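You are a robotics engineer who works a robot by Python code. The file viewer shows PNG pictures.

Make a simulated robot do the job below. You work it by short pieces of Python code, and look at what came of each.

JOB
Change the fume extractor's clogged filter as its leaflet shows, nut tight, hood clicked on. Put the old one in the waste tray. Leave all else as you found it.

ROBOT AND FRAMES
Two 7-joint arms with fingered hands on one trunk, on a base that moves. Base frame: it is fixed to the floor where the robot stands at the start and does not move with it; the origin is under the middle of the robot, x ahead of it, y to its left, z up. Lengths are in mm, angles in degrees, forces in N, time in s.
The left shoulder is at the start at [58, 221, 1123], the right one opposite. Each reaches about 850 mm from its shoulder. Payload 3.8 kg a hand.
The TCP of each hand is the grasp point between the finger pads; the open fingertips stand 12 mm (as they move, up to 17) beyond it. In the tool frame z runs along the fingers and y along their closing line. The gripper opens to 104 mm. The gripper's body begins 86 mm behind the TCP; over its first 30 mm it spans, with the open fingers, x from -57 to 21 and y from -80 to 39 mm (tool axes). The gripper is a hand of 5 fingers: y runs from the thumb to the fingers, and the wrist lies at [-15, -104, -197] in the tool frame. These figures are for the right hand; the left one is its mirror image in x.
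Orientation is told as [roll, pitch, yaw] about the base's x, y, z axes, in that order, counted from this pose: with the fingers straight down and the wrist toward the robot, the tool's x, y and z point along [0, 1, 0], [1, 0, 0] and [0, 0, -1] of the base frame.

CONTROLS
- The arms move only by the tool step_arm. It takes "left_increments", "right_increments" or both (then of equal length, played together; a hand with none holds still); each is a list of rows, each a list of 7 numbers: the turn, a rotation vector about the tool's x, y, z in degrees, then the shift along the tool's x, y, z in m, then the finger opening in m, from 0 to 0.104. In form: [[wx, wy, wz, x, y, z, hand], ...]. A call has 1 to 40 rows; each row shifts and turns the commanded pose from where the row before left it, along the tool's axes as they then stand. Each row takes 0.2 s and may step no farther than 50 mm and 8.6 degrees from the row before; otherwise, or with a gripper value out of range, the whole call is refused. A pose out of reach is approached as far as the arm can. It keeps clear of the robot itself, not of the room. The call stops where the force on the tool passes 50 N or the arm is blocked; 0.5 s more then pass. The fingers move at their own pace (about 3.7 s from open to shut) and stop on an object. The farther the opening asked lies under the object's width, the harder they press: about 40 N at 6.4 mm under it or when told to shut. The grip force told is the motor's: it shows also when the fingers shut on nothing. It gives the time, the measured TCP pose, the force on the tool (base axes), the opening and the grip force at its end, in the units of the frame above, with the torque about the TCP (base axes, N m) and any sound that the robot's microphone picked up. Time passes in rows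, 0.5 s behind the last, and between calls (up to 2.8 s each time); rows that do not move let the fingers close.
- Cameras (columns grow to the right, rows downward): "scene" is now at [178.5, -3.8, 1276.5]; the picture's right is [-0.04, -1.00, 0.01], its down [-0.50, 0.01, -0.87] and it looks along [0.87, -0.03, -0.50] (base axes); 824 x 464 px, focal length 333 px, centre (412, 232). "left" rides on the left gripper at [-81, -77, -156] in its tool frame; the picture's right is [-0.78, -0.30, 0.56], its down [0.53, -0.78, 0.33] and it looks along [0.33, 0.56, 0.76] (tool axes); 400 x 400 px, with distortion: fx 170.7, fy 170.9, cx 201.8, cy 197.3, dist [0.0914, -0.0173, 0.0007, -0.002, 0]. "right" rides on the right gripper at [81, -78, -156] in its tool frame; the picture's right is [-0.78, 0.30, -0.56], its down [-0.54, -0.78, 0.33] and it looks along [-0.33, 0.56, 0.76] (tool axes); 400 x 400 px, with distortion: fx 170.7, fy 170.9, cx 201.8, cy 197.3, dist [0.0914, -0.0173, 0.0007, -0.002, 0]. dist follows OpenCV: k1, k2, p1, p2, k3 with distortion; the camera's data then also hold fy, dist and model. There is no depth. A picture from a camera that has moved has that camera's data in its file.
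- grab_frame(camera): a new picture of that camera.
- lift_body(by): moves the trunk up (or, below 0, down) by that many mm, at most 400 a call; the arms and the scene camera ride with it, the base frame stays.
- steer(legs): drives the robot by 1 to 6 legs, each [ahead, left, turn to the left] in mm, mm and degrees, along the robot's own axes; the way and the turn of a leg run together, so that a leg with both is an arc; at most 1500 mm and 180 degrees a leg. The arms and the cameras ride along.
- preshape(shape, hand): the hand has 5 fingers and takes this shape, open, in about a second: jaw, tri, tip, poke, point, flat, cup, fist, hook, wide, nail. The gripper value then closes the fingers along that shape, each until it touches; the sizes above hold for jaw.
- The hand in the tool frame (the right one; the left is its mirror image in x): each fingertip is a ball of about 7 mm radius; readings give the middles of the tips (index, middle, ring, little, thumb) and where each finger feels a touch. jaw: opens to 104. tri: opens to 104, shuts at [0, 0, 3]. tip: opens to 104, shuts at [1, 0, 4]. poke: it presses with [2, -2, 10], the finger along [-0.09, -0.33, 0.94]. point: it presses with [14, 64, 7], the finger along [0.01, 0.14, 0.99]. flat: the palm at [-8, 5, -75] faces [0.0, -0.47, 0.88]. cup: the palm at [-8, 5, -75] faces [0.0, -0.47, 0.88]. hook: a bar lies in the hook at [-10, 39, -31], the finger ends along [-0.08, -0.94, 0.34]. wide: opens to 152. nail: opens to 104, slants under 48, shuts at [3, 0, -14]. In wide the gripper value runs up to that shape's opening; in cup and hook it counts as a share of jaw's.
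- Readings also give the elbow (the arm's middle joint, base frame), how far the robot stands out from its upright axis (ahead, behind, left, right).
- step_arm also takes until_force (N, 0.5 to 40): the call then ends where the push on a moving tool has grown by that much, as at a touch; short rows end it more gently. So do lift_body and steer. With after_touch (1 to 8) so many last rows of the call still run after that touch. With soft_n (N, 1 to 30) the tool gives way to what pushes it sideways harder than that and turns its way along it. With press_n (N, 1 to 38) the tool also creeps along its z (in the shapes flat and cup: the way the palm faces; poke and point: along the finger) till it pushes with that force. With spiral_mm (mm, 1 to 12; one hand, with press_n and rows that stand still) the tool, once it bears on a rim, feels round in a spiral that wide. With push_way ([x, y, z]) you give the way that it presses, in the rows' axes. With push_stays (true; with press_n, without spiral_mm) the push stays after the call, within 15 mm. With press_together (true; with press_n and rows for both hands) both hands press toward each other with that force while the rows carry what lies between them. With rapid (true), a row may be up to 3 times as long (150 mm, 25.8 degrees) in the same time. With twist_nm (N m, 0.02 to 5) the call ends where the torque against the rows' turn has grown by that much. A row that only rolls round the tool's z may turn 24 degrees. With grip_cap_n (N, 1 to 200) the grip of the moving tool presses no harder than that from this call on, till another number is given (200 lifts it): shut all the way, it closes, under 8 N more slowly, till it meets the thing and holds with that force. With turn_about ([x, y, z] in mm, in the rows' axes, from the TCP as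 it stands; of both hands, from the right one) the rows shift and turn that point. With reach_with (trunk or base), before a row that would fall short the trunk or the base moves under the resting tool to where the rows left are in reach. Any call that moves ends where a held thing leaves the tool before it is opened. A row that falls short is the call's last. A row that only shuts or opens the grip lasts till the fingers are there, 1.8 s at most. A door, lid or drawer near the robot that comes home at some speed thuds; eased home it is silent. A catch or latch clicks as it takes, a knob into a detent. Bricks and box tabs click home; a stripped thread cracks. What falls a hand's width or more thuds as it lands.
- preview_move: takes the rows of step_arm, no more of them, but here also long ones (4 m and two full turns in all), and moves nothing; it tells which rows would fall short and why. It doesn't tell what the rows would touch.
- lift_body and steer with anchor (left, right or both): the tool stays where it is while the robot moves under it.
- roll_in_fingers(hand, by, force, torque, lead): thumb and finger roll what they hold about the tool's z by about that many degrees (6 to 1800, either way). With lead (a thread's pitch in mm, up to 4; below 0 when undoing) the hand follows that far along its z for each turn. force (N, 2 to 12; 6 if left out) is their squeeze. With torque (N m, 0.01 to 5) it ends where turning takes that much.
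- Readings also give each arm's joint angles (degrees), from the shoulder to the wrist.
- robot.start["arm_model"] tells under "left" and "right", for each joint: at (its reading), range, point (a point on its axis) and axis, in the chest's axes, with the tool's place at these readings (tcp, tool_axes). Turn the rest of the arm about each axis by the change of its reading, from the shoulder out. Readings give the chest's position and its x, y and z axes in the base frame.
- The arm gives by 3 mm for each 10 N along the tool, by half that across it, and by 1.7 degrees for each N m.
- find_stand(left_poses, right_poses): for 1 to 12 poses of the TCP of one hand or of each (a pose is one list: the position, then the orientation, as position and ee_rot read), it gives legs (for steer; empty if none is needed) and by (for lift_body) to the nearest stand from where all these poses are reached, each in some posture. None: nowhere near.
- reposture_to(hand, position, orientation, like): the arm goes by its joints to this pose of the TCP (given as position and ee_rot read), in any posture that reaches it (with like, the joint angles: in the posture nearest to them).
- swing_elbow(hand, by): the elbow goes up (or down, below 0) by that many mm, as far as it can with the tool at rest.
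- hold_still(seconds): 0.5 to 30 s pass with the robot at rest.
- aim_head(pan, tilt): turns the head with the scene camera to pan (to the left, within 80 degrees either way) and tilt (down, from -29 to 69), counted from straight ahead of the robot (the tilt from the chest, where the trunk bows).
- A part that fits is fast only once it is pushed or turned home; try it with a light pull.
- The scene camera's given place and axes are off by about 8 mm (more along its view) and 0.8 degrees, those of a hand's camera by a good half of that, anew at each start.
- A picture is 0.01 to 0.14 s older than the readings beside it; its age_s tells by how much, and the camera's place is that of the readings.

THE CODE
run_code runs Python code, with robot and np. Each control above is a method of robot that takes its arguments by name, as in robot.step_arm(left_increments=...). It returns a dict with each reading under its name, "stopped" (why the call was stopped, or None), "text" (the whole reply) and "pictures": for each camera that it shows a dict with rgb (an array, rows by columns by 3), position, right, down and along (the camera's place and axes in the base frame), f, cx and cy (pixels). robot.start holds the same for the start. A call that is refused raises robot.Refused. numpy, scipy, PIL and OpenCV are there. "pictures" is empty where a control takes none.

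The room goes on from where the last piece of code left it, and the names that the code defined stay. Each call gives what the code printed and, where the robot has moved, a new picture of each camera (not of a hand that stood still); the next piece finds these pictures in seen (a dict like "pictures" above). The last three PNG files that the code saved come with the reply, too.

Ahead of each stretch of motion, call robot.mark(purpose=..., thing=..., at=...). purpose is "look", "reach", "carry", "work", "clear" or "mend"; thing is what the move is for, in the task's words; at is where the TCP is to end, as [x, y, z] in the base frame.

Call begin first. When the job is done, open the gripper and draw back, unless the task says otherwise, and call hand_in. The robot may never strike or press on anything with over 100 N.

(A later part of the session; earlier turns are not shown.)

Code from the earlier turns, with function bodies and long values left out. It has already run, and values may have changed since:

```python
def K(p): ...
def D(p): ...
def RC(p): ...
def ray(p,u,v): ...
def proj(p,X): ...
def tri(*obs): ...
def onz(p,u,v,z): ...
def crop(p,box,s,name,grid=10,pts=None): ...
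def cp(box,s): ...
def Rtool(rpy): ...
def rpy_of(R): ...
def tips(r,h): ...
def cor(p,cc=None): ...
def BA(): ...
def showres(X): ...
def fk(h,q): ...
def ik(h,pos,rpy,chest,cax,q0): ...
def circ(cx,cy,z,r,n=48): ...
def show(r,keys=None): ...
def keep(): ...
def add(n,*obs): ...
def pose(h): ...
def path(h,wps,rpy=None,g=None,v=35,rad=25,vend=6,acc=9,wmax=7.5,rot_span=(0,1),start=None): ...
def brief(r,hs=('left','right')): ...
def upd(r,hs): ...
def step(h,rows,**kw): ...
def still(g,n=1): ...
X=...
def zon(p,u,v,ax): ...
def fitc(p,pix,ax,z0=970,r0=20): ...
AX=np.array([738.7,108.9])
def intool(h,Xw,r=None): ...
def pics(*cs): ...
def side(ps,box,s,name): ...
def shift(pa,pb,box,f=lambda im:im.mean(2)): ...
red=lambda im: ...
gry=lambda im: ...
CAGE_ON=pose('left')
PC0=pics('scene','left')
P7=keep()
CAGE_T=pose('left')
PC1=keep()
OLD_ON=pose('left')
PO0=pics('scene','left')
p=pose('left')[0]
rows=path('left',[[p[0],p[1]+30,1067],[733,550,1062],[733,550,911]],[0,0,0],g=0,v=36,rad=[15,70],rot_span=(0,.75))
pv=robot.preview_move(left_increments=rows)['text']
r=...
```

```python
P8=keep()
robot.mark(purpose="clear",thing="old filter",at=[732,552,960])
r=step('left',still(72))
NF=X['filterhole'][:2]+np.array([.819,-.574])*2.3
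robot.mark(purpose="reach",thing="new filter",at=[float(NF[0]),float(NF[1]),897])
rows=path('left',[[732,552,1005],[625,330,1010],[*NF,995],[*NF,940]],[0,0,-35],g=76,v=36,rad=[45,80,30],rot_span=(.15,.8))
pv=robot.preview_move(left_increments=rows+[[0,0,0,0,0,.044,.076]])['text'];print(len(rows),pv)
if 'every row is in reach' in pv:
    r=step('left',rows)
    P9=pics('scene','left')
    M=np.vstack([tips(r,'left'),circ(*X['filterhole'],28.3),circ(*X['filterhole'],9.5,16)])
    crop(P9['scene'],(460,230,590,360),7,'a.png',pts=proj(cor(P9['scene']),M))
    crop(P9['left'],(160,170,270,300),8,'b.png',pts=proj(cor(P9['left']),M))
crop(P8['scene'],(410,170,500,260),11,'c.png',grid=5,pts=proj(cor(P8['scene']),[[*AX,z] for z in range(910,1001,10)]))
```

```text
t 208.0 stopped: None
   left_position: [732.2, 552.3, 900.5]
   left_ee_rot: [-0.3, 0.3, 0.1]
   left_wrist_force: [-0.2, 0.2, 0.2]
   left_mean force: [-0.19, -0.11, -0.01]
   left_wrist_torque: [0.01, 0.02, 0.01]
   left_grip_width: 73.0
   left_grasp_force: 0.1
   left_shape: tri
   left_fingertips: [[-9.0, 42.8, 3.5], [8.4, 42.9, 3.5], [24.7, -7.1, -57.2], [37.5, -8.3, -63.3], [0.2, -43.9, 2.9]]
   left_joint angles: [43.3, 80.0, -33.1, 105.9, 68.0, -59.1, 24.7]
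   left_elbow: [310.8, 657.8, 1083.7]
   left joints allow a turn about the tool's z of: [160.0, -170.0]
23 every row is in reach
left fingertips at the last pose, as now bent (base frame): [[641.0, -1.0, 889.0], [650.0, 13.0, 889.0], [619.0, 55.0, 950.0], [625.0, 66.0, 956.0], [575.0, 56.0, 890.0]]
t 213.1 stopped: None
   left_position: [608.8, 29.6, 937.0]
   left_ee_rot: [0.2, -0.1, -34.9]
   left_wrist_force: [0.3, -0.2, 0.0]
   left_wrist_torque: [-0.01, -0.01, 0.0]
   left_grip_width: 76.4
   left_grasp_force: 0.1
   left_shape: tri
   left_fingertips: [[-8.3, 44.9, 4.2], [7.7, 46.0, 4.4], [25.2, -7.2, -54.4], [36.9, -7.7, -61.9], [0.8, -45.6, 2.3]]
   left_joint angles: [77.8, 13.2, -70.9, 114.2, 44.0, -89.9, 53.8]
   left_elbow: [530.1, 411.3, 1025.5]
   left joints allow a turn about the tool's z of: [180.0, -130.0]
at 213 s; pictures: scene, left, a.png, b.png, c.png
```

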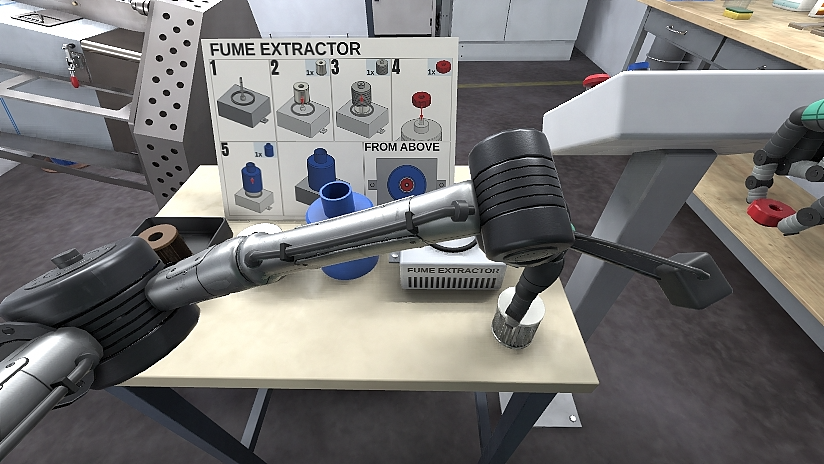

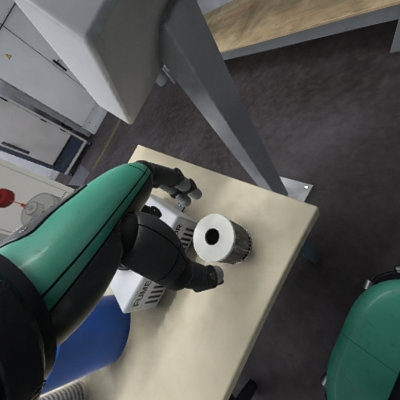

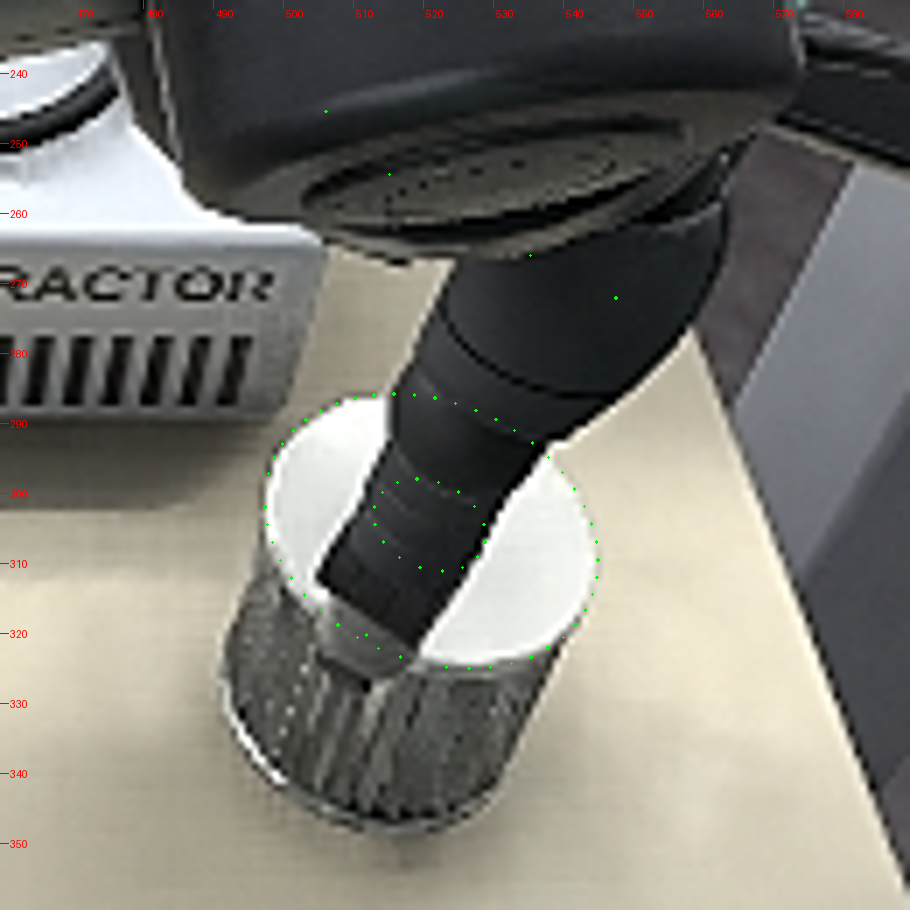

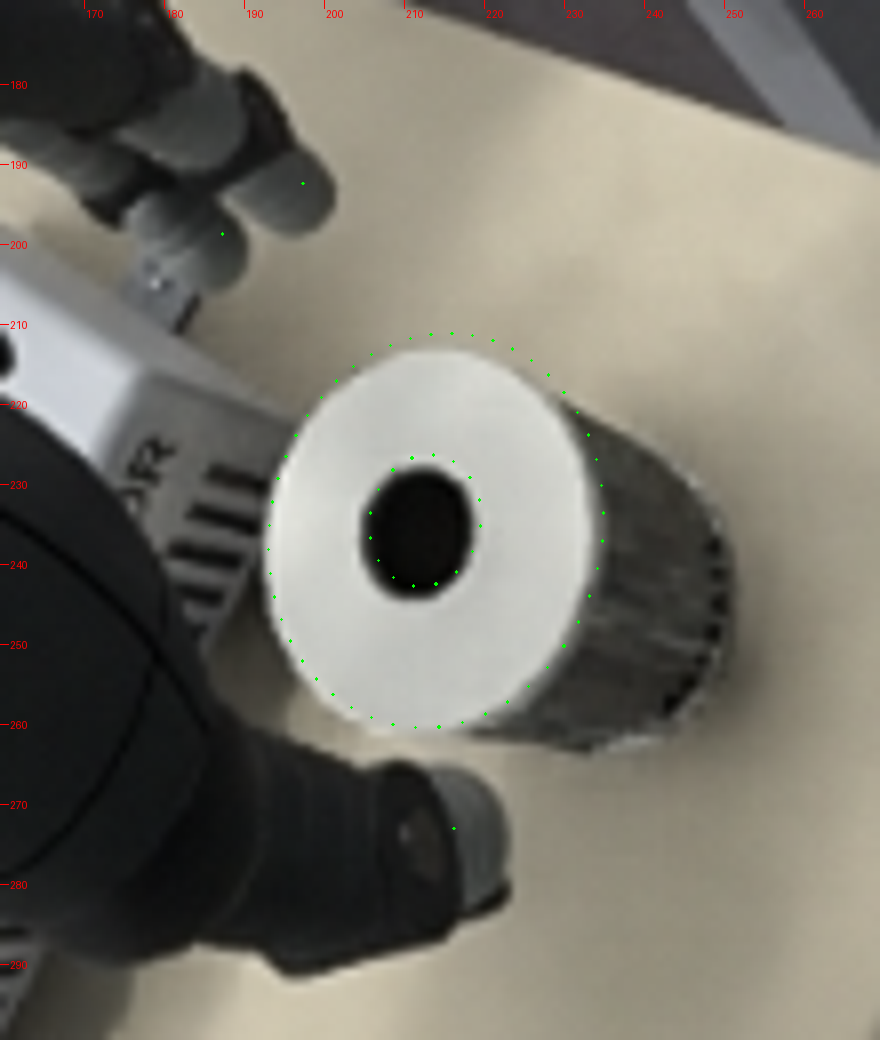

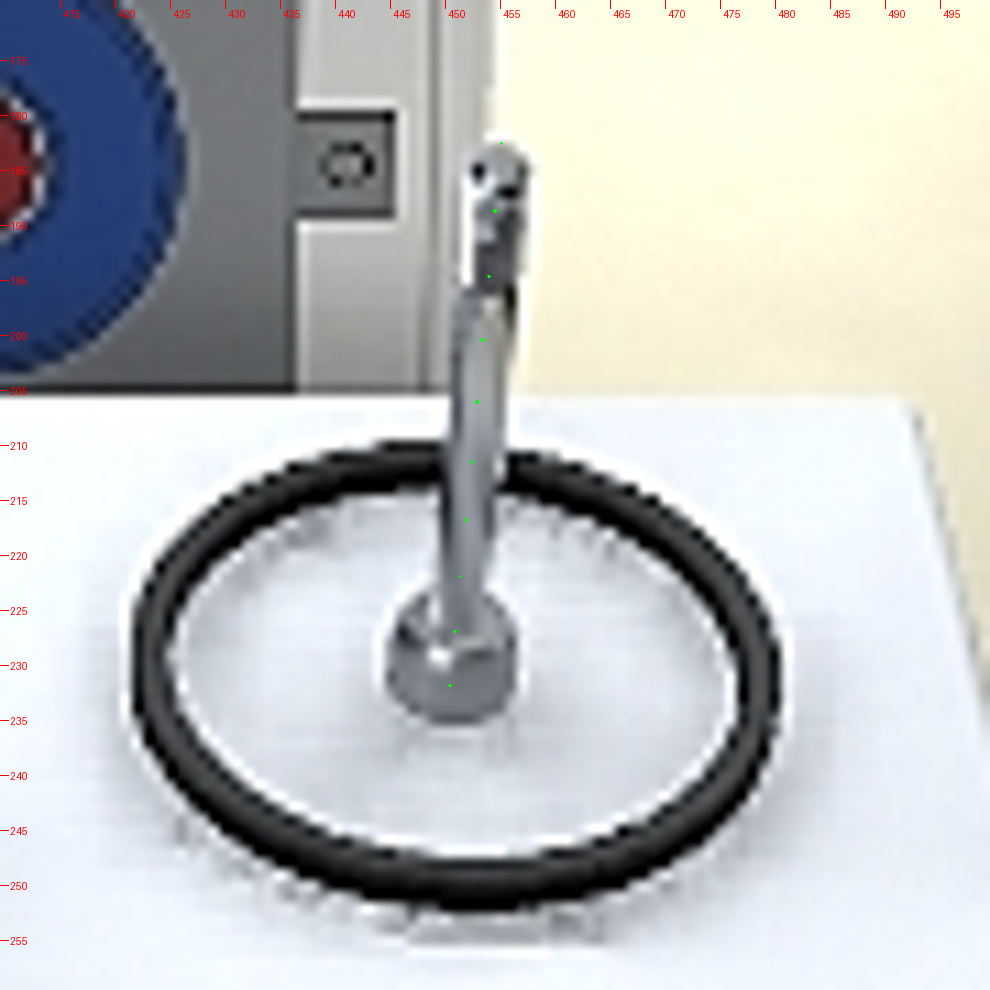

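```python
r=step('left',path('left',[[611.1,32.1,897]],[0,0,-35],g=70,v=13))
r=step('left',still(0),grip_cap_n=10)
NEW0=pose('left'); PF0=pics('scene','left')
side([PO0['left'],PF0['left']],(165,190,250,280),7,'b.png')
```

```text
t 214.5 stopped: None
   left_position: [612.5, 32.6, 897.9]
   left_ee_rot: [0.2, -0.1, -34.9]
   left_wrist_force: [-0.4, 0.4, -0.3]
   left_wrist_torque: [0.03, 0.0, 0.0]
   left_grip_width: 70.8
   left_grasp_force: 0.0
   left_shape: tri
   left_fingertips: [[-8.9, 42.9, 4.4], [8.1, 41.9, 3.5], [25.2, -7.2, -54.4], [36.6, -8.8, -62.1], [-0.1, -43.3, 2.7]]
   left_joint angles: [74.8, 15.2, -74.9, 113.8, 40.1, -85.2, 54.3]
   left_elbow: [519.8, 423.0, 1008.8]
   left joints allow a turn about the tool's z of: [190.0, -130.0]
t 216.2 stopped: None
   left_position: [612.6, 32.8, 897.7]
   left_ee_rot: [0.2, -0.1, -34.9]
   left_wrist_force: [0.2, 0.3, -1.0]
   left_mean force: [0.05, 0.14, 0.15]
   left_wrist_torque: [-0.01, 0.02, 0.0]
   left_grip_width: 47.8
   left_grasp_force: 9.9
   left_shape: tri
   left_fingertips: [[-9.4, 31.4, 3.5], [9.4, 30.3, 3.7], [24.2, -7.4, -59.8], [36.1, -7.1, -66.4], [0.6, -33.5, 3.2]]
   left_touch: [[-8.1, 25.9, 2.6], [5.9, 24.7, 4.0], -, -, [-1.6, -27.5, 3.7]]
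   left_joint angles: [74.8, 15.2, -74.9, 113.8, 40.1, -85.2, 54.3]
   left_elbow: [519.8, 423.0, 1008.8]
   left joints allow a turn about the tool's z of: [190.0, -130.0]
at 216 s; pictures: scene, left, b.png
```

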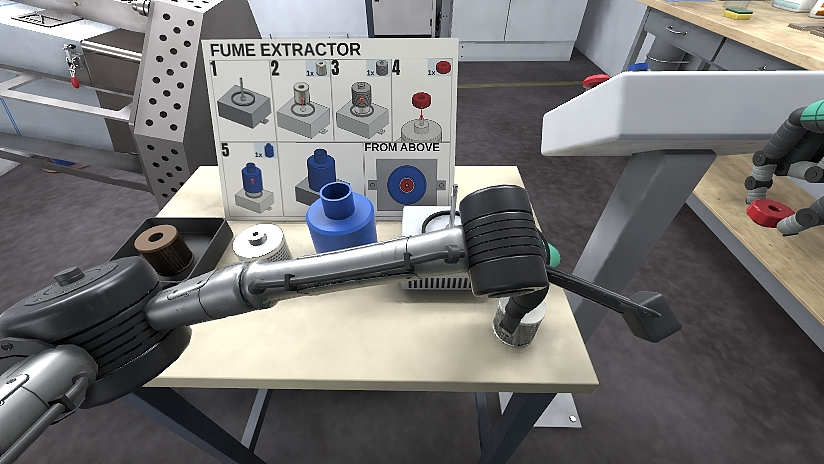

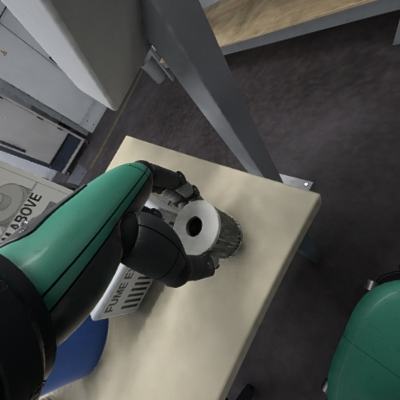

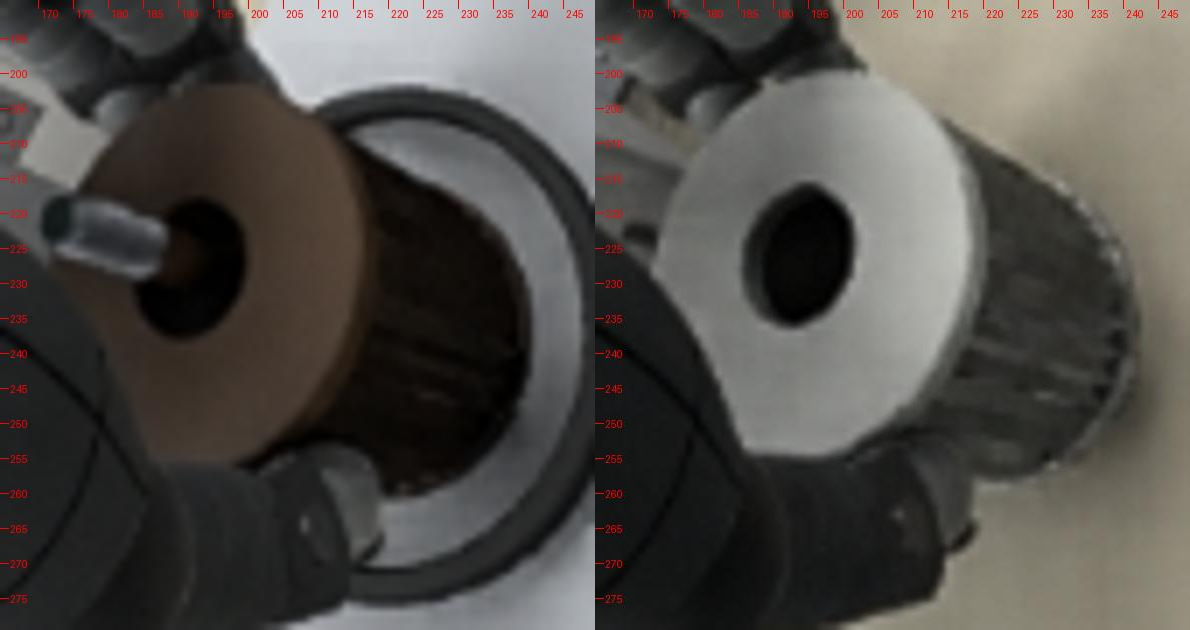

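```python
def tool_pt(p,ps,u,v,zt):
    o,d=ray(cor(p),u,v); o=ps[1].T@(o-ps[0]); d=ps[1].T@d; return o+d*(zt-o[2])/d[2]
to=tool_pt(PO0['left'],OLD_ON,191.6,228.0,-12.3); tn=tool_pt(PF0['left'],NEW0,193.6,225.9,-11.3)
print(to,tn,OLD_ON[0]+OLD_ON[1]@to)
Rg=Rtool([0.2,-0.1,-35]); T=np.array([738.5,109.2,0])-Rg@tn; print(T)
robot.mark(purpose="carry",thing="new filter",at=[float(T[0]),float(T[1]),958])
p=NEW0[0]
rows=path('left',[[p[0],p[1],975],[660,60,1072],[T[0],T[1],1072],[T[0],T[1],1057]],[0.2,-0.1,-35],g=0,v=28,rad=[35,40,8],vend=4)
pv=robot.preview_move(left_increments=rows)['text'];print(len(rows),pv)
if 'every row is in reach' in pv:
    r=step('left',rows)
    PF1=pics('scene','left'); ps=pose('left'); cw=ps[0]+ps[1]@tn; print(cw)
    M=np.vstack([circ(*AX,cw[2],28.3),circ(*AX,cw[2]-60,28.3),circ(*AX,cw[2],9.5,16),circ(*AX,916,43.8),[[*AX,z] for z in range(910,1001,10)]])
    crop(PF1['scene'],(410,110,510,260),7,'a.png',pts=proj(cor(PF1['scene']),M))
    crop(PF1['left'],(160,180,300,290),8,'b.png',pts=proj(cor(PF1['left']),M))
```

```text
[  1.38521549  -3.25948805 -12.3       ] [ -0.45339115  -0.59507465 -11.3       ] [738.33500895 111.01079602 969.2       ]
[739.28628625 109.25107413 -11.29729272]
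14 every row is in reach
left fingertips at the last pose, as now bent (base frame): [[760.0, 84.0, 1052.0], [770.0, 99.0, 1052.0], [749.0, 134.0, 1116.0], [755.0, 143.0, 1122.0], [713.0, 128.0, 1053.0]]
t 219.5 stopped: None
   left_position: [740.8, 110.2, 1055.2]
   left_ee_rot: [0.2, 0.0, -34.9]
   left_wrist_force: [-0.2, -0.8, 0.0]
   left_wrist_torque: [0.0, 0.01, -0.01]
   left_grip_width: 47.6
   left_grasp_force: 9.4
   left_shape: tri
   left_fingertips: [[-9.4, 31.4, 3.5], [9.3, 29.2, 4.7], [24.8, -4.6, -66.6], [36.9, -5.2, -71.0], [0.6, -33.5, 3.2]]
   left_touch: [[-8.6, 26.1, 4.2], [5.5, 25.3, 4.2], -, -, [-1.3, -27.6, 3.4]]
   left_joint angles: [88.4, 17.2, -55.0, 93.7, 59.4, -90.2, 29.3]
   left_elbow: [539.1, 437.7, 1085.9]
   left joints allow a turn about the tool's z of: [100.0, -120.0]
[ 740.02997619  110.1362718  1066.49834853]
at 219 s; pictures: scene, left, a.png, b.png
```

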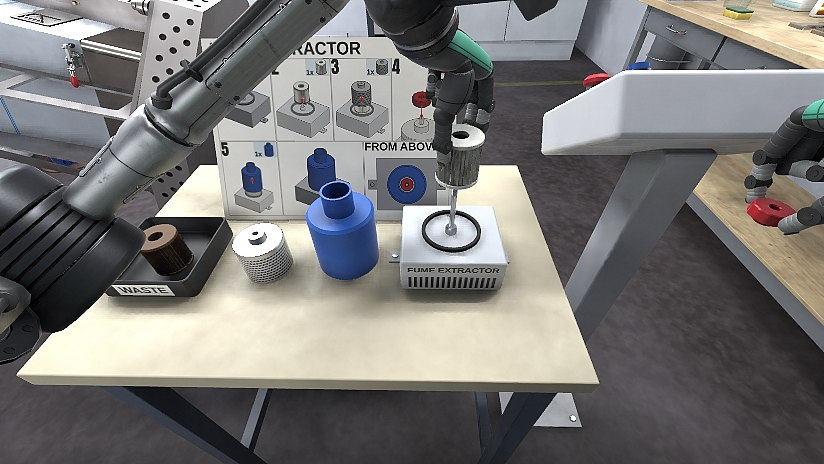

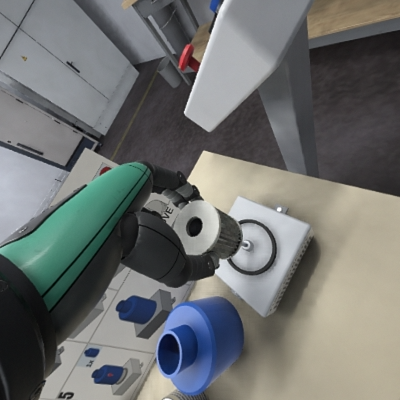

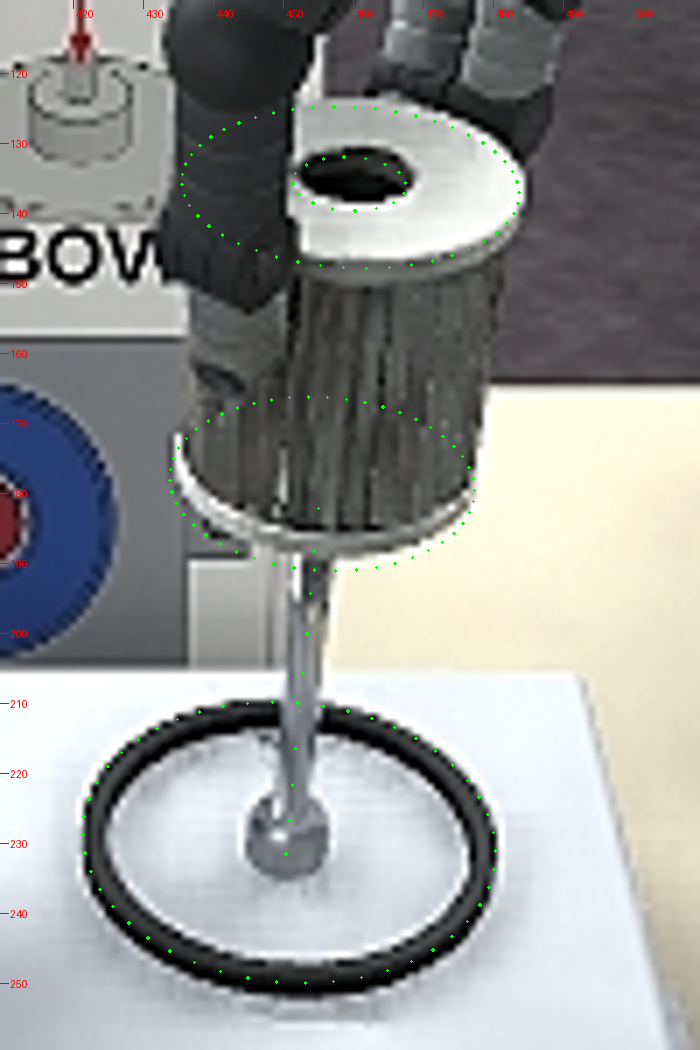

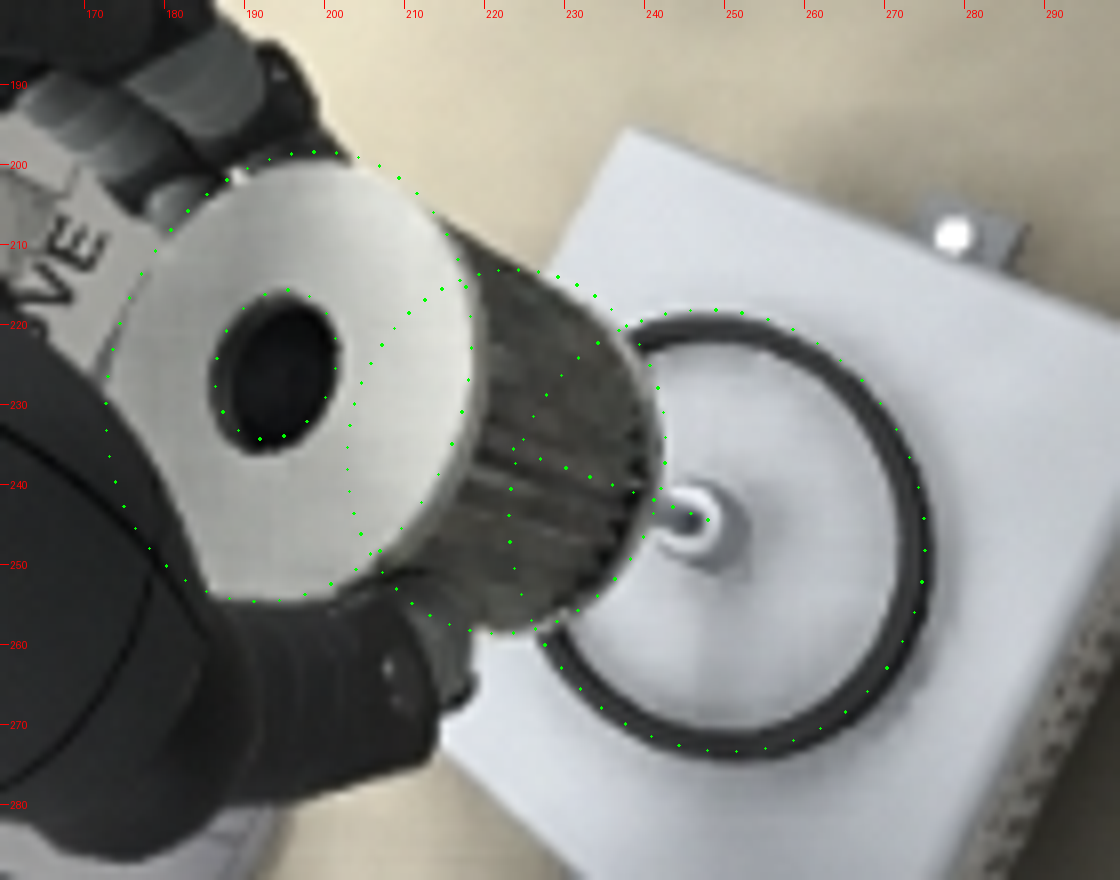

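```python
rows=path('left',[[739.5,110,1035],[739.5,110,972]],None,g=0,v=6,vend=4)+[[0,0,0,0,0,0.0025,0]]*9
r=step('left',rows,until_force=4)
PF2=pics('scene','left')
side([PO0['left'],PF2['left']],(165,190,260,285),7,'b.png')
side([PO0['scene'],PF2['scene']],(410,170,500,260),7,'a.png')
```

```text
t 224.3 stopped: stopped in row 20 (left hand): the force on the tool changed by as much as was asked; the commanded pose now lies on the row's line, as far along as the tool got
   left_position: [739.9, 107.4, 967.3]
   left_ee_rot: [0.1, 0.1, -35.3]
   left_wrist_force: [0.8, -0.4, -0.2]
   left_wrist_torque: [-0.02, 0.04, -0.01]
   left_grip_width: 47.5
   left_grasp_force: 10.0
   left_shape: tri
   left_fingertips: [[-9.6, 29.6, 4.6], [9.3, 29.2, 4.7], [24.8, -4.6, -66.6], [36.9, -5.2, -71.0], [0.6, -33.5, 3.2]]
   left_touch: [[-7.9, 26.1, 4.5], [6.4, 25.0, 3.7], -, -, [0.7, -27.7, 2.7]]
   left_joint angles: [79.3, 20.8, -60.1, 98.2, 53.5, -82.1, 30.4]
   left_elbow: [526.6, 452.0, 1039.7]
   left joints allow a turn about the tool's z of: [110.0, -130.0]
   stopped in row 20 (left hand): the force on the tool changed by as much as was asked; the commanded pose now lies on the row's line, as far along as the tool got
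at 224 s; pictures: scene, left, b.png, a.png
```

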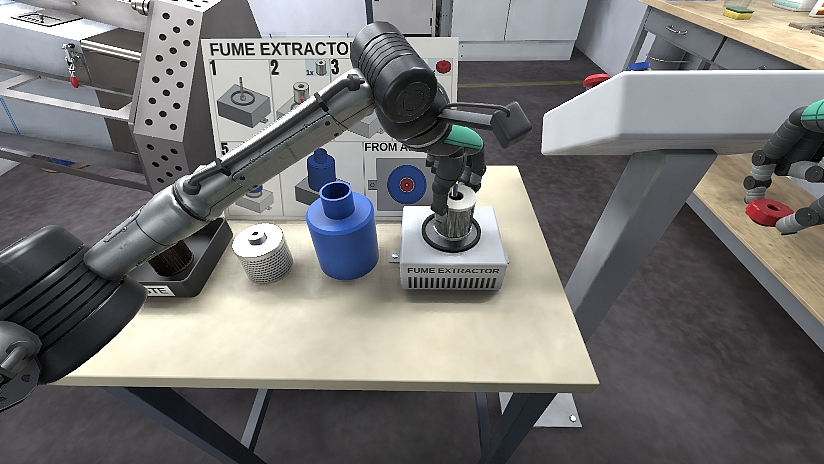

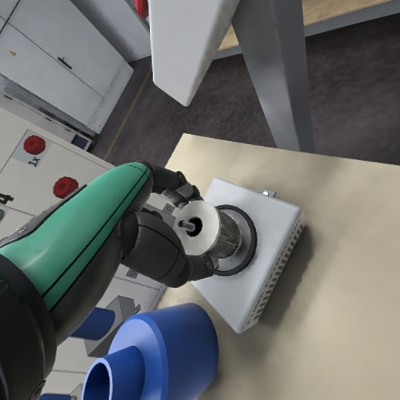

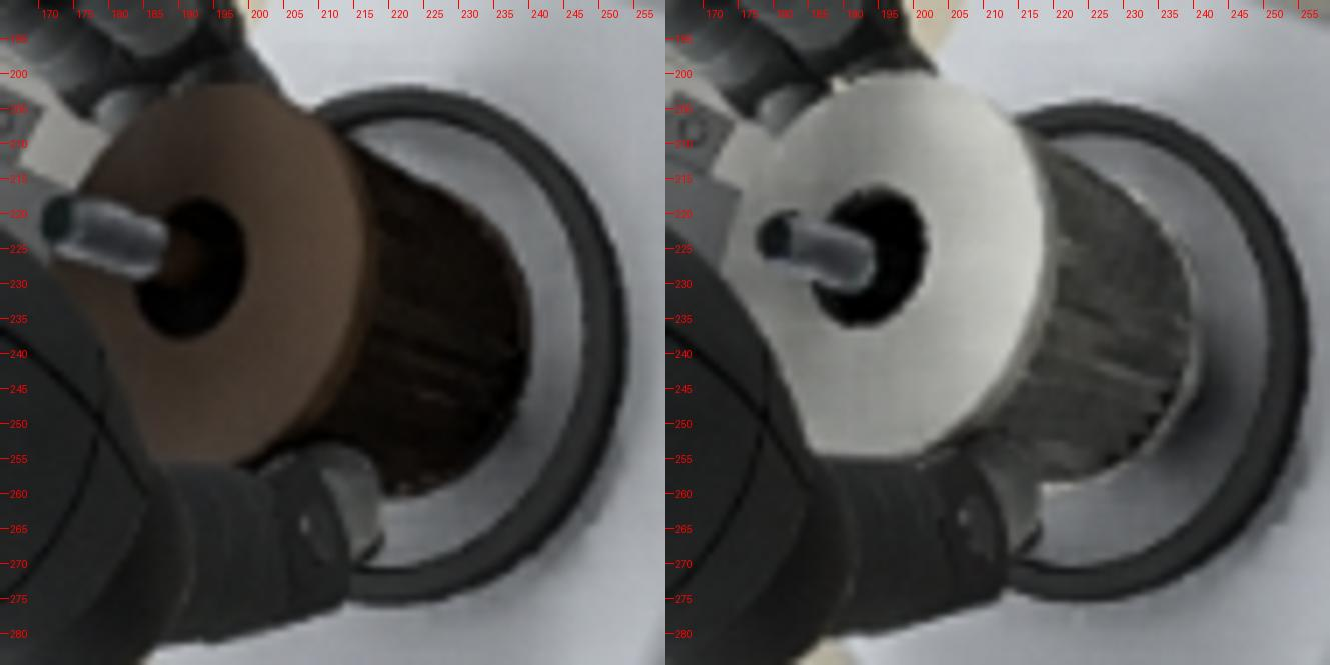

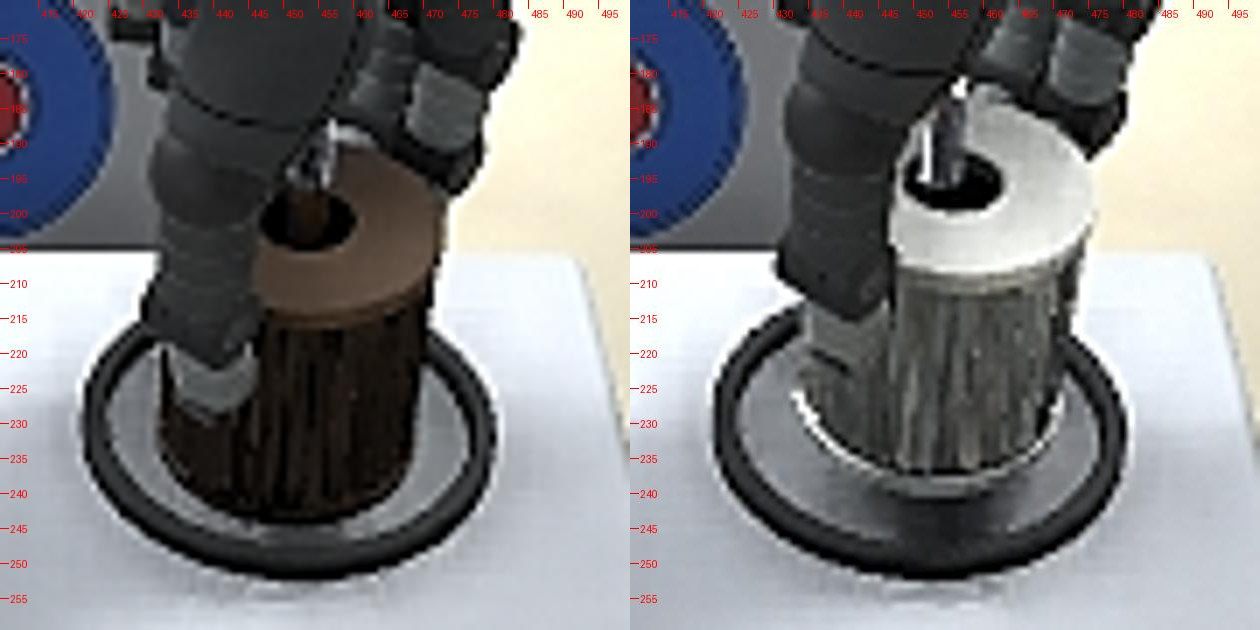

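```python
def drow(h,d,g):
    R=pose(h)[1]; return [0,0,0,*[float(x) for x in R.T@np.array(d,float)/1000],g/1000]
rows=[drow('left',[-.2,1.2,0],0)]*2+[drow('left',[0,0,-2],0)]*8
r=step('left',rows,until_force=5)
PF2=pics('scene','left')
side([PO0['left'],PF2['left']],(165,190,260,285),7,'b.png')
side([PO0['scene'],PF2['scene']],(410,170,500,260),7,'a.png')
```

```text
t 226.9 stopped: stopped in row 10 (left hand): the force on the tool changed by as much as was asked; the commanded pose now lies on the row's line, as far along as the tool got
   left_position: [738.5, 111.6, 956.9]
   left_ee_rot: [0.1, 0.1, -35.4]
   left_wrist_force: [1.6, -0.9, -0.2]
   left_wrist_torque: [-0.07, -0.03, 0.03]
   left_grip_width: 47.6
   left_grasp_force: 9.9
   left_shape: tri
   left_fingertips: [[-9.2, 30.9, 4.1], [9.1, 30.3, 4.0], [24.8, -4.6, -66.6], [36.9, -5.2, -71.0], [-0.3, -32.3, 3.0]]
   left_touch: [[-8.3, 27.1, 4.8], [5.9, 26.8, 4.6], -, -, [-1.2, -26.8, 2.5]]
   left_joint angles: [78.0, 21.5, -60.4, 98.7, 52.6, -81.1, 30.2]
   left_elbow: [522.5, 457.2, 1036.6]
   left joints allow a turn about the tool's z of: [110.0, -130.0]
   stopped in row 10 (left hand): the force on the tool changed by as much as was asked; the commanded pose now lies on the row's line, as far along as the tool got
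at 227 s; pictures: scene, left, b.png, a.png
```

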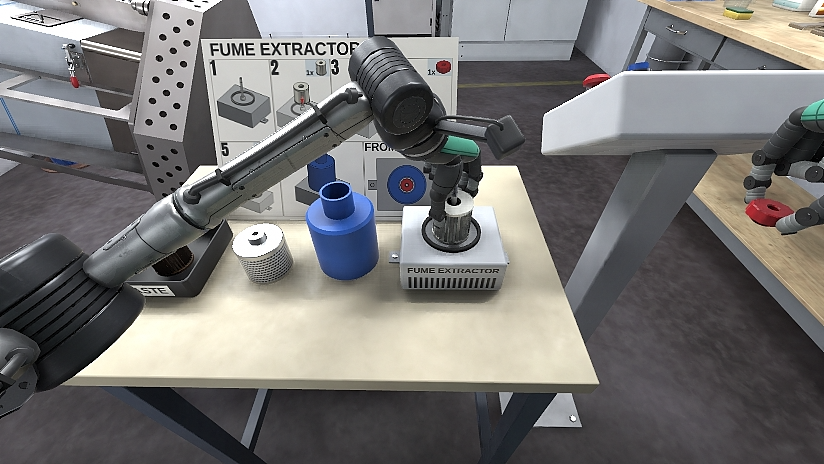

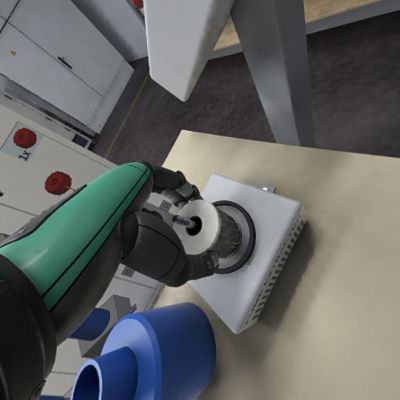

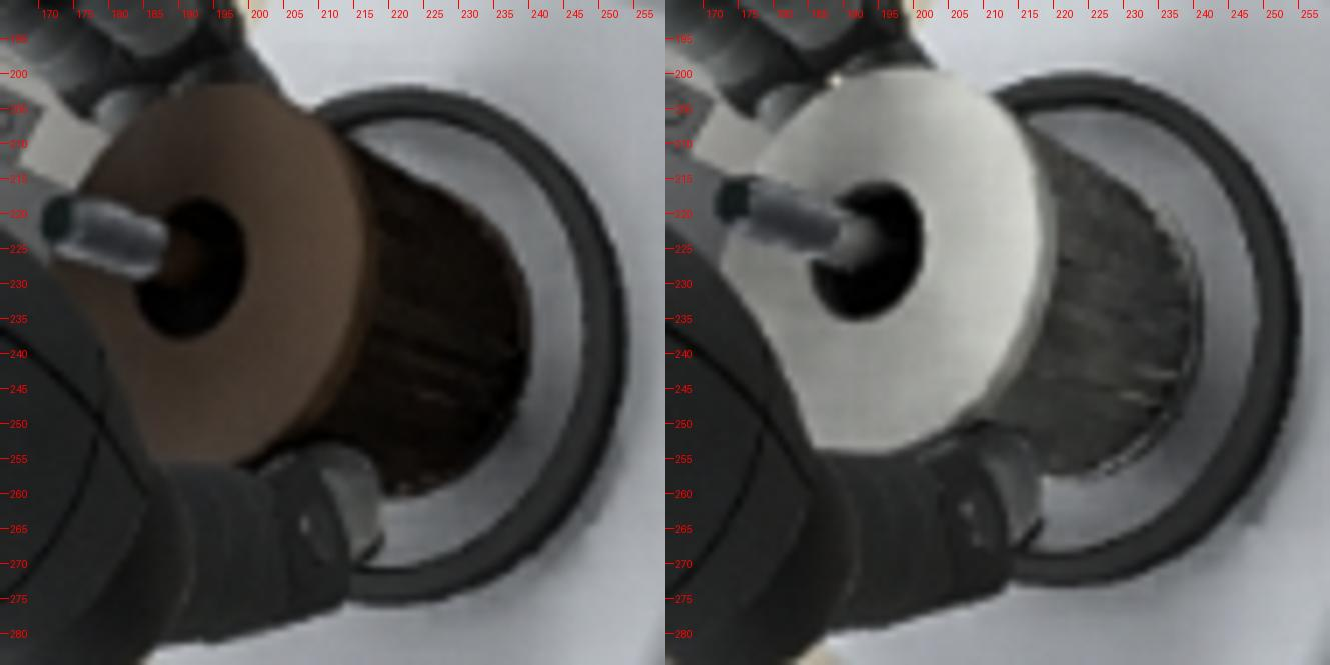

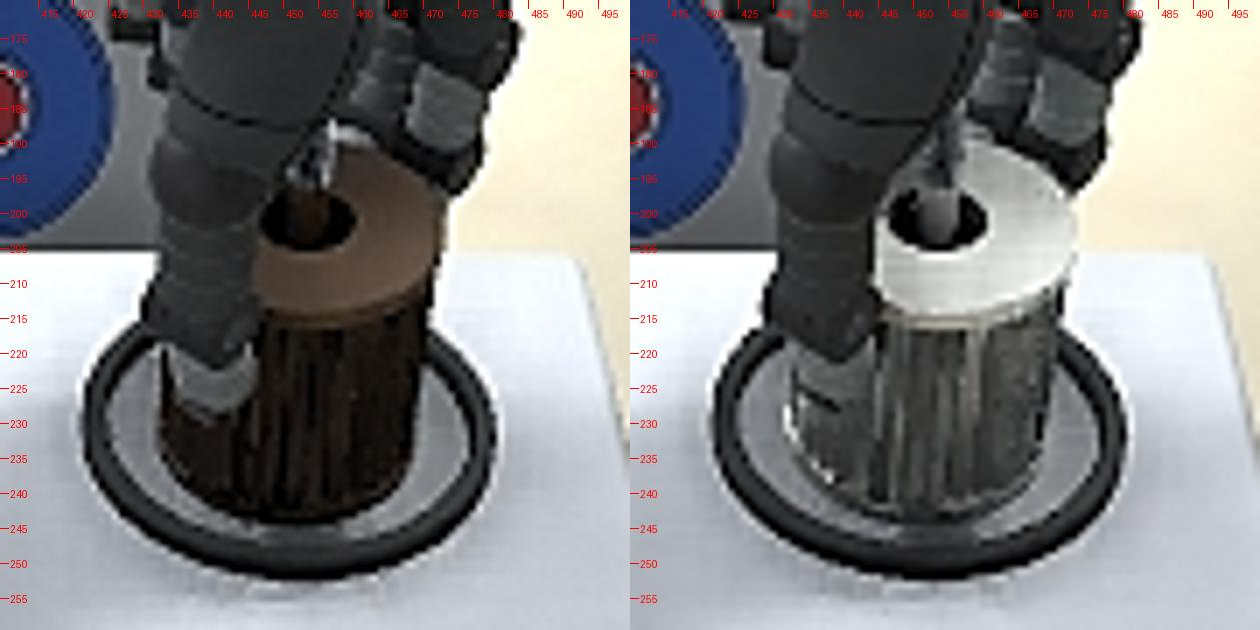

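```python
robot.mark(purpose="clear",thing="new filter",at=[739,111,1020])
r=step('left',still(72))
robot.mark(purpose="reach",thing="filter cage",at=[726,398,904.5])
p=pose('left')[0]
rows=path('left',[[p[0],p[1],1042],[725.7,398.1,1042],[725.7,398.1,905]],[0,-0.1,-14.9],g=92,v=34,rad=[28,40],rot_span=(.15,.7),vend=4)
r=step('left',rows)
PC2=pics('scene','left')
side([PC1['left'],PC2['left']],(160,170,270,300),6,'b.png')
side([P7['scene'],PC2['scene']],(410,170,500,260),7,'a.png')
```

```text
t 228.6 stopped: None
   left_position: [739.1, 111.8, 956.2]
   left_ee_rot: [0.1, 0.2, -35.4]
   left_wrist_force: [-0.6, 1.1, -0.3]
   left_mean force: [0.58, -0.33, 0.27]
   left_wrist_torque: [-0.02, -0.01, 0.03]
   left_grip_width: 72.9
   left_grasp_force: 0.0
   left_shape: tri
   left_fingertips: [[-9.1, 42.9, 4.4], [9.2, 43.6, 3.3], [25.3, -7.3, -56.3], [36.1, -8.2, -62.9], [-0.1, -44.3, 3.8]]
   left_joint angles: [78.0, 21.6, -60.4, 98.8, 52.7, -81.2, 30.2]
   left_elbow: [522.2, 452.9, 1034.4]
   left joints allow a turn about the tool's z of: [110.0, -130.0]
t 232.8 stopped: None
   left_position: [724.1, 397.7, 903.5]
   left_ee_rot: [-0.3, -0.1, -14.9]
   left_wrist_force: [0.5, 0.1, 0.3]
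   left_wrist_torque: [-0.01, -0.02, -0.02]
   left_grip_width: 92.8
   left_grasp_force: 0.1
   left_shape: tri
   left_fingertips: [[-8.9, 53.3, 4.4], [8.3, 52.9, 3.7], [25.3, -7.6, -55.3], [36.6, -8.9, -61.5], [-0.1, -54.3, 3.2]]
   left_joint angles: [54.1, 66.2, -42.3, 116.5, 60.3, -68.2, 28.2]
   left_elbow: [362.1, 632.9, 1039.9]
   left joints allow a turn about the tool's z of: [190.0, -160.0]
at 233 s; pictures: scene, left, b.png, a.png
```

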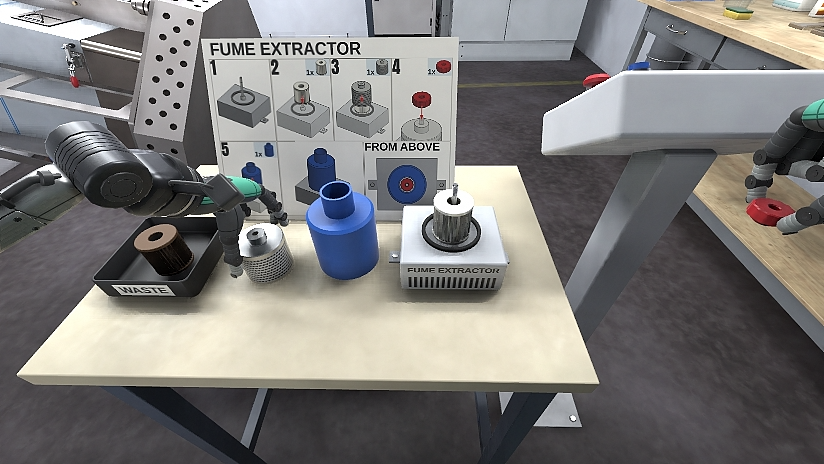

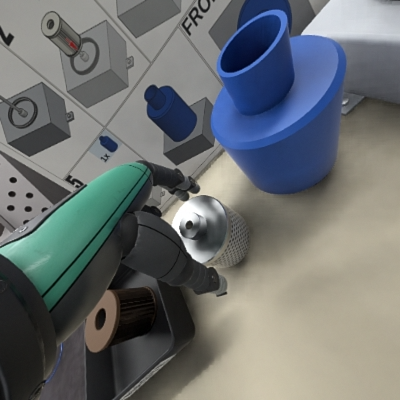

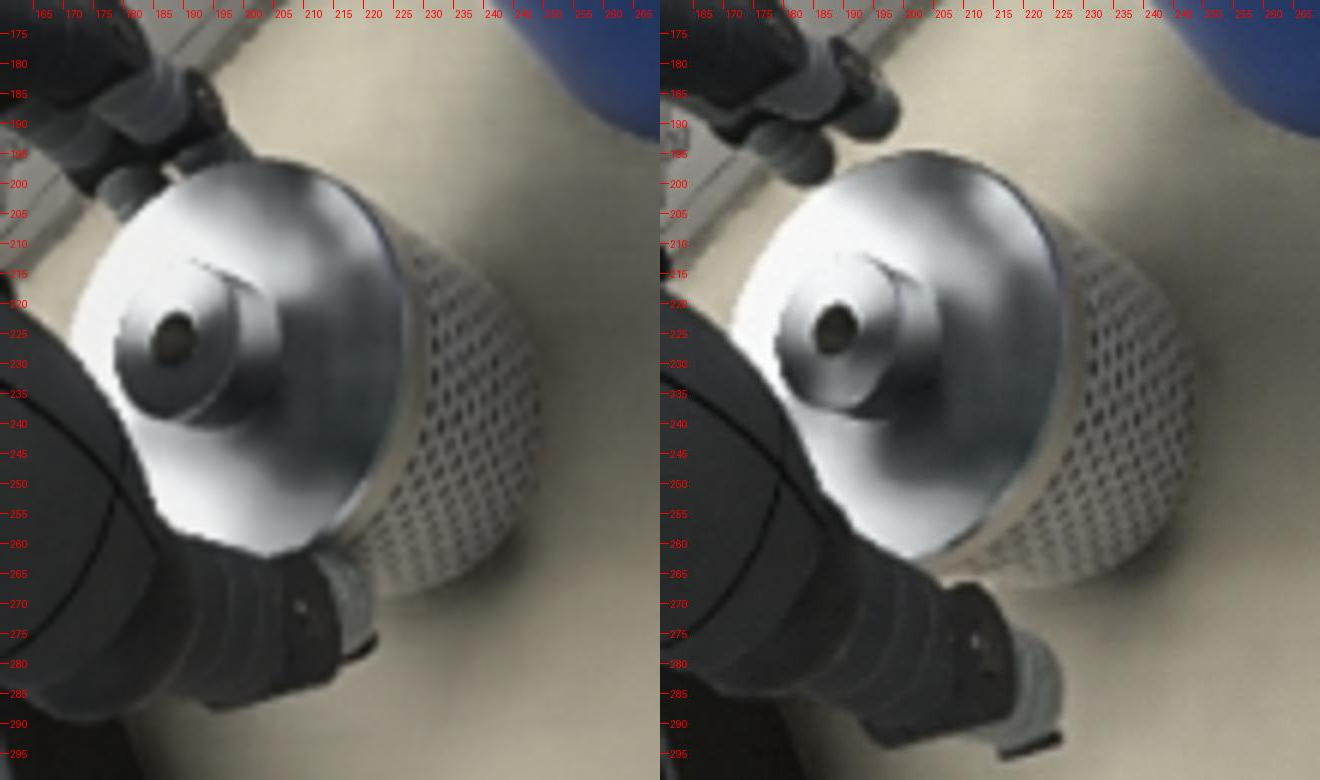

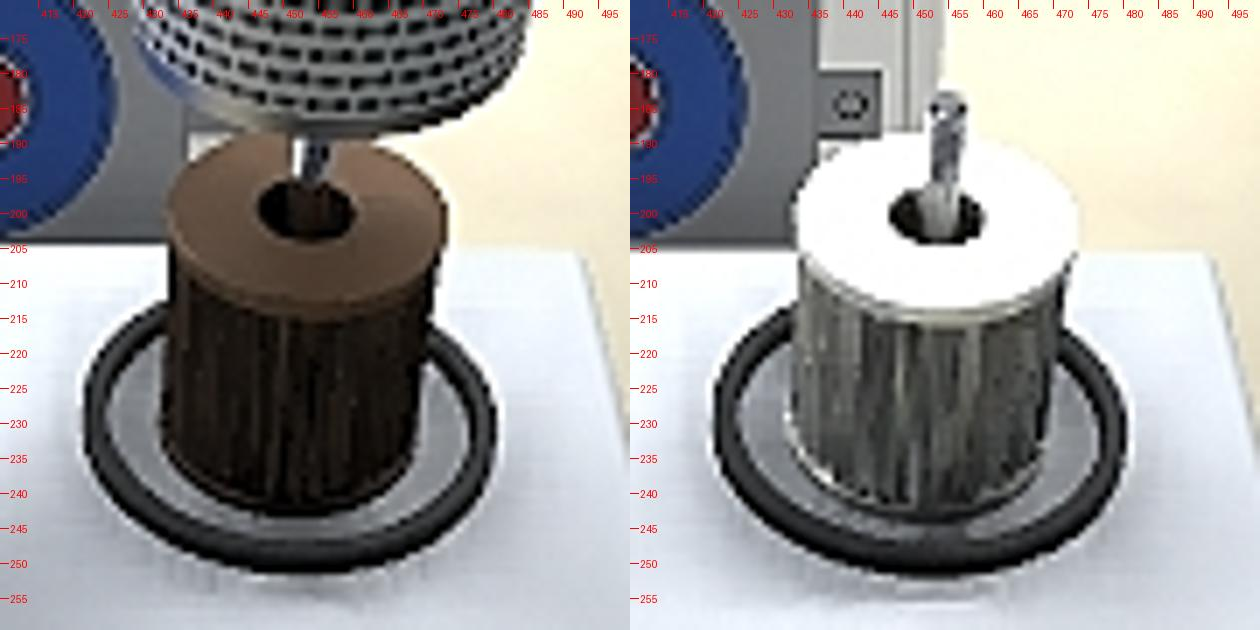

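```python
r=step('left',still(0),grip_cap_n=14)
if r['left_grasp_force']<8: r=step('left',still(0,2),grip_cap_n=14)
PC3=pics('scene','left'); CG=pose('left')
def darkc(p,u,v,rad=6):
    im=p['rgb'].astype(float).mean(2); 
    for _ in range(4):
        yy,xx=np.mgrid[int(v)-9:int(v)+10,int(u)-9:int(u)+10]; m=(xx-u)**2+(yy-v)**2<rad**2
        vals=im[yy,xx]; lo=np.percentile(vals[m],15); w=np.clip(1-(vals-lo)/25,0,1)*m
        u,v=(w*xx).sum()/w.sum(),(w*yy).sum()/w.sum()
    return u,v
u0=darkc(PC1['left'],188.5,226);u1=darkc(PC3['left'],188.5,225);print(u0,u1)
t0=tool_pt(PC1['left'],CAGE_T,*u0,-21.5);t1=tool_pt(PC3['left'],CG,*u1,-22);print(t0,t1)
T=CAGE_ON[0]-CAGE_ON[1]@(t1-t0); print(T)
robot.mark(purpose="carry",thing="filter cage",at=[float(T[0]),float(T[1]),964.5])
p=CG[0]
rows=path('left',[[p[0],p[1],1075],[T[0],T[1]+.7,1078],[T[0],T[1]+.7,1034]],[0,-0.1,-35],g=0,v=32,rad=[30,16],rot_span=(.25,.85),vend=4)
r=step('left',rows)
PC4=pics('scene','left')
side([PC0['left'],PC4['left']],(160,170,280,300),6,'b.png')
zc=pose('left')[0][2]
crop(PC4['scene'],(410,120,510,260),7,'a.png',pts=proj(cor(PC4['scene']),np.vstack([circ(*AX,zc+9.5,35.6),circ(*AX,zc-54,35.6),circ(*AX,zc+22,4.5,12),circ(*AX,916,43.8)])))
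```

```text
t 234.7 stopped: None
   left_position: [724.3, 397.7, 903.2]
   left_ee_rot: [-0.3, -0.1, -14.9]
   left_wrist_force: [0.0, 0.4, 0.3]
   left_mean force: [0.01, 0.1, 0.03]
   left_wrist_torque: [0.01, 0.02, -0.01]
   left_grip_width: 64.3
   left_grasp_force: 14.0
   left_shape: tri
   left_fingertips: [[-8.6, 37.9, 3.8], [8.8, 39.3, 4.7], [25.0, -6.9, -59.5], [35.7, -7.9, -66.4], [0.3, -41.1, 2.7]]
   left_touch: [[-8.0, 35.3, 3.7], [7.5, 35.0, 4.4], -, -, [-1.2, -35.8, 3.0]]
   left_joint angles: [54.1, 66.1, -42.3, 116.4, 60.2, -68.2, 28.2]
   left_elbow: [362.1, 632.9, 1039.9]
   left joints allow a turn about the tool's z of: [190.0, -160.0]
(np.float64(189.68864936207655), np.float64(228.2657721073472)) (np.float64(189.55001279099514), np.float64(225.46789460220003))
[ -1.80667858  -5.69111876 -21.5       ] [ -3.13319614  -2.65520853 -22.        ]
[738.7756956  110.62887065 964.19933555]
t 239.1 stopped: None
   left_position: [738.6, 110.3, 1033.1]
   left_ee_rot: [0.4, 0.0, -34.5]
   left_wrist_force: [0.2, 0.0, -1.9]
   left_wrist_torque: [0.01, 0.01, -0.02]
   left_grip_width: 63.9
   left_grasp_force: 14.4
   left_shape: tri
   left_fingertips: [[-8.6, 37.9, 3.8], [8.8, 39.3, 4.7], [25.7, -3.9, -65.6], [37.0, -5.5, -71.0], [-1.0, -40.8, 2.8]]
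   left_touch: [[-8.5, 34.8, 5.3], [7.4, 34.1, 4.2], -, -, [-1.6, -35.7, 2.6]]
   left_joint angles: [86.0, 18.3, -56.3, 95.8, 57.5, -88.7, 30.3]
   left_elbow: [535.9, 442.3, 1073.0]
   left joints allow a turn about the tool's z of: [100.0, -120.0]
at 239 s; pictures: scene, left, b.png, a.png
```

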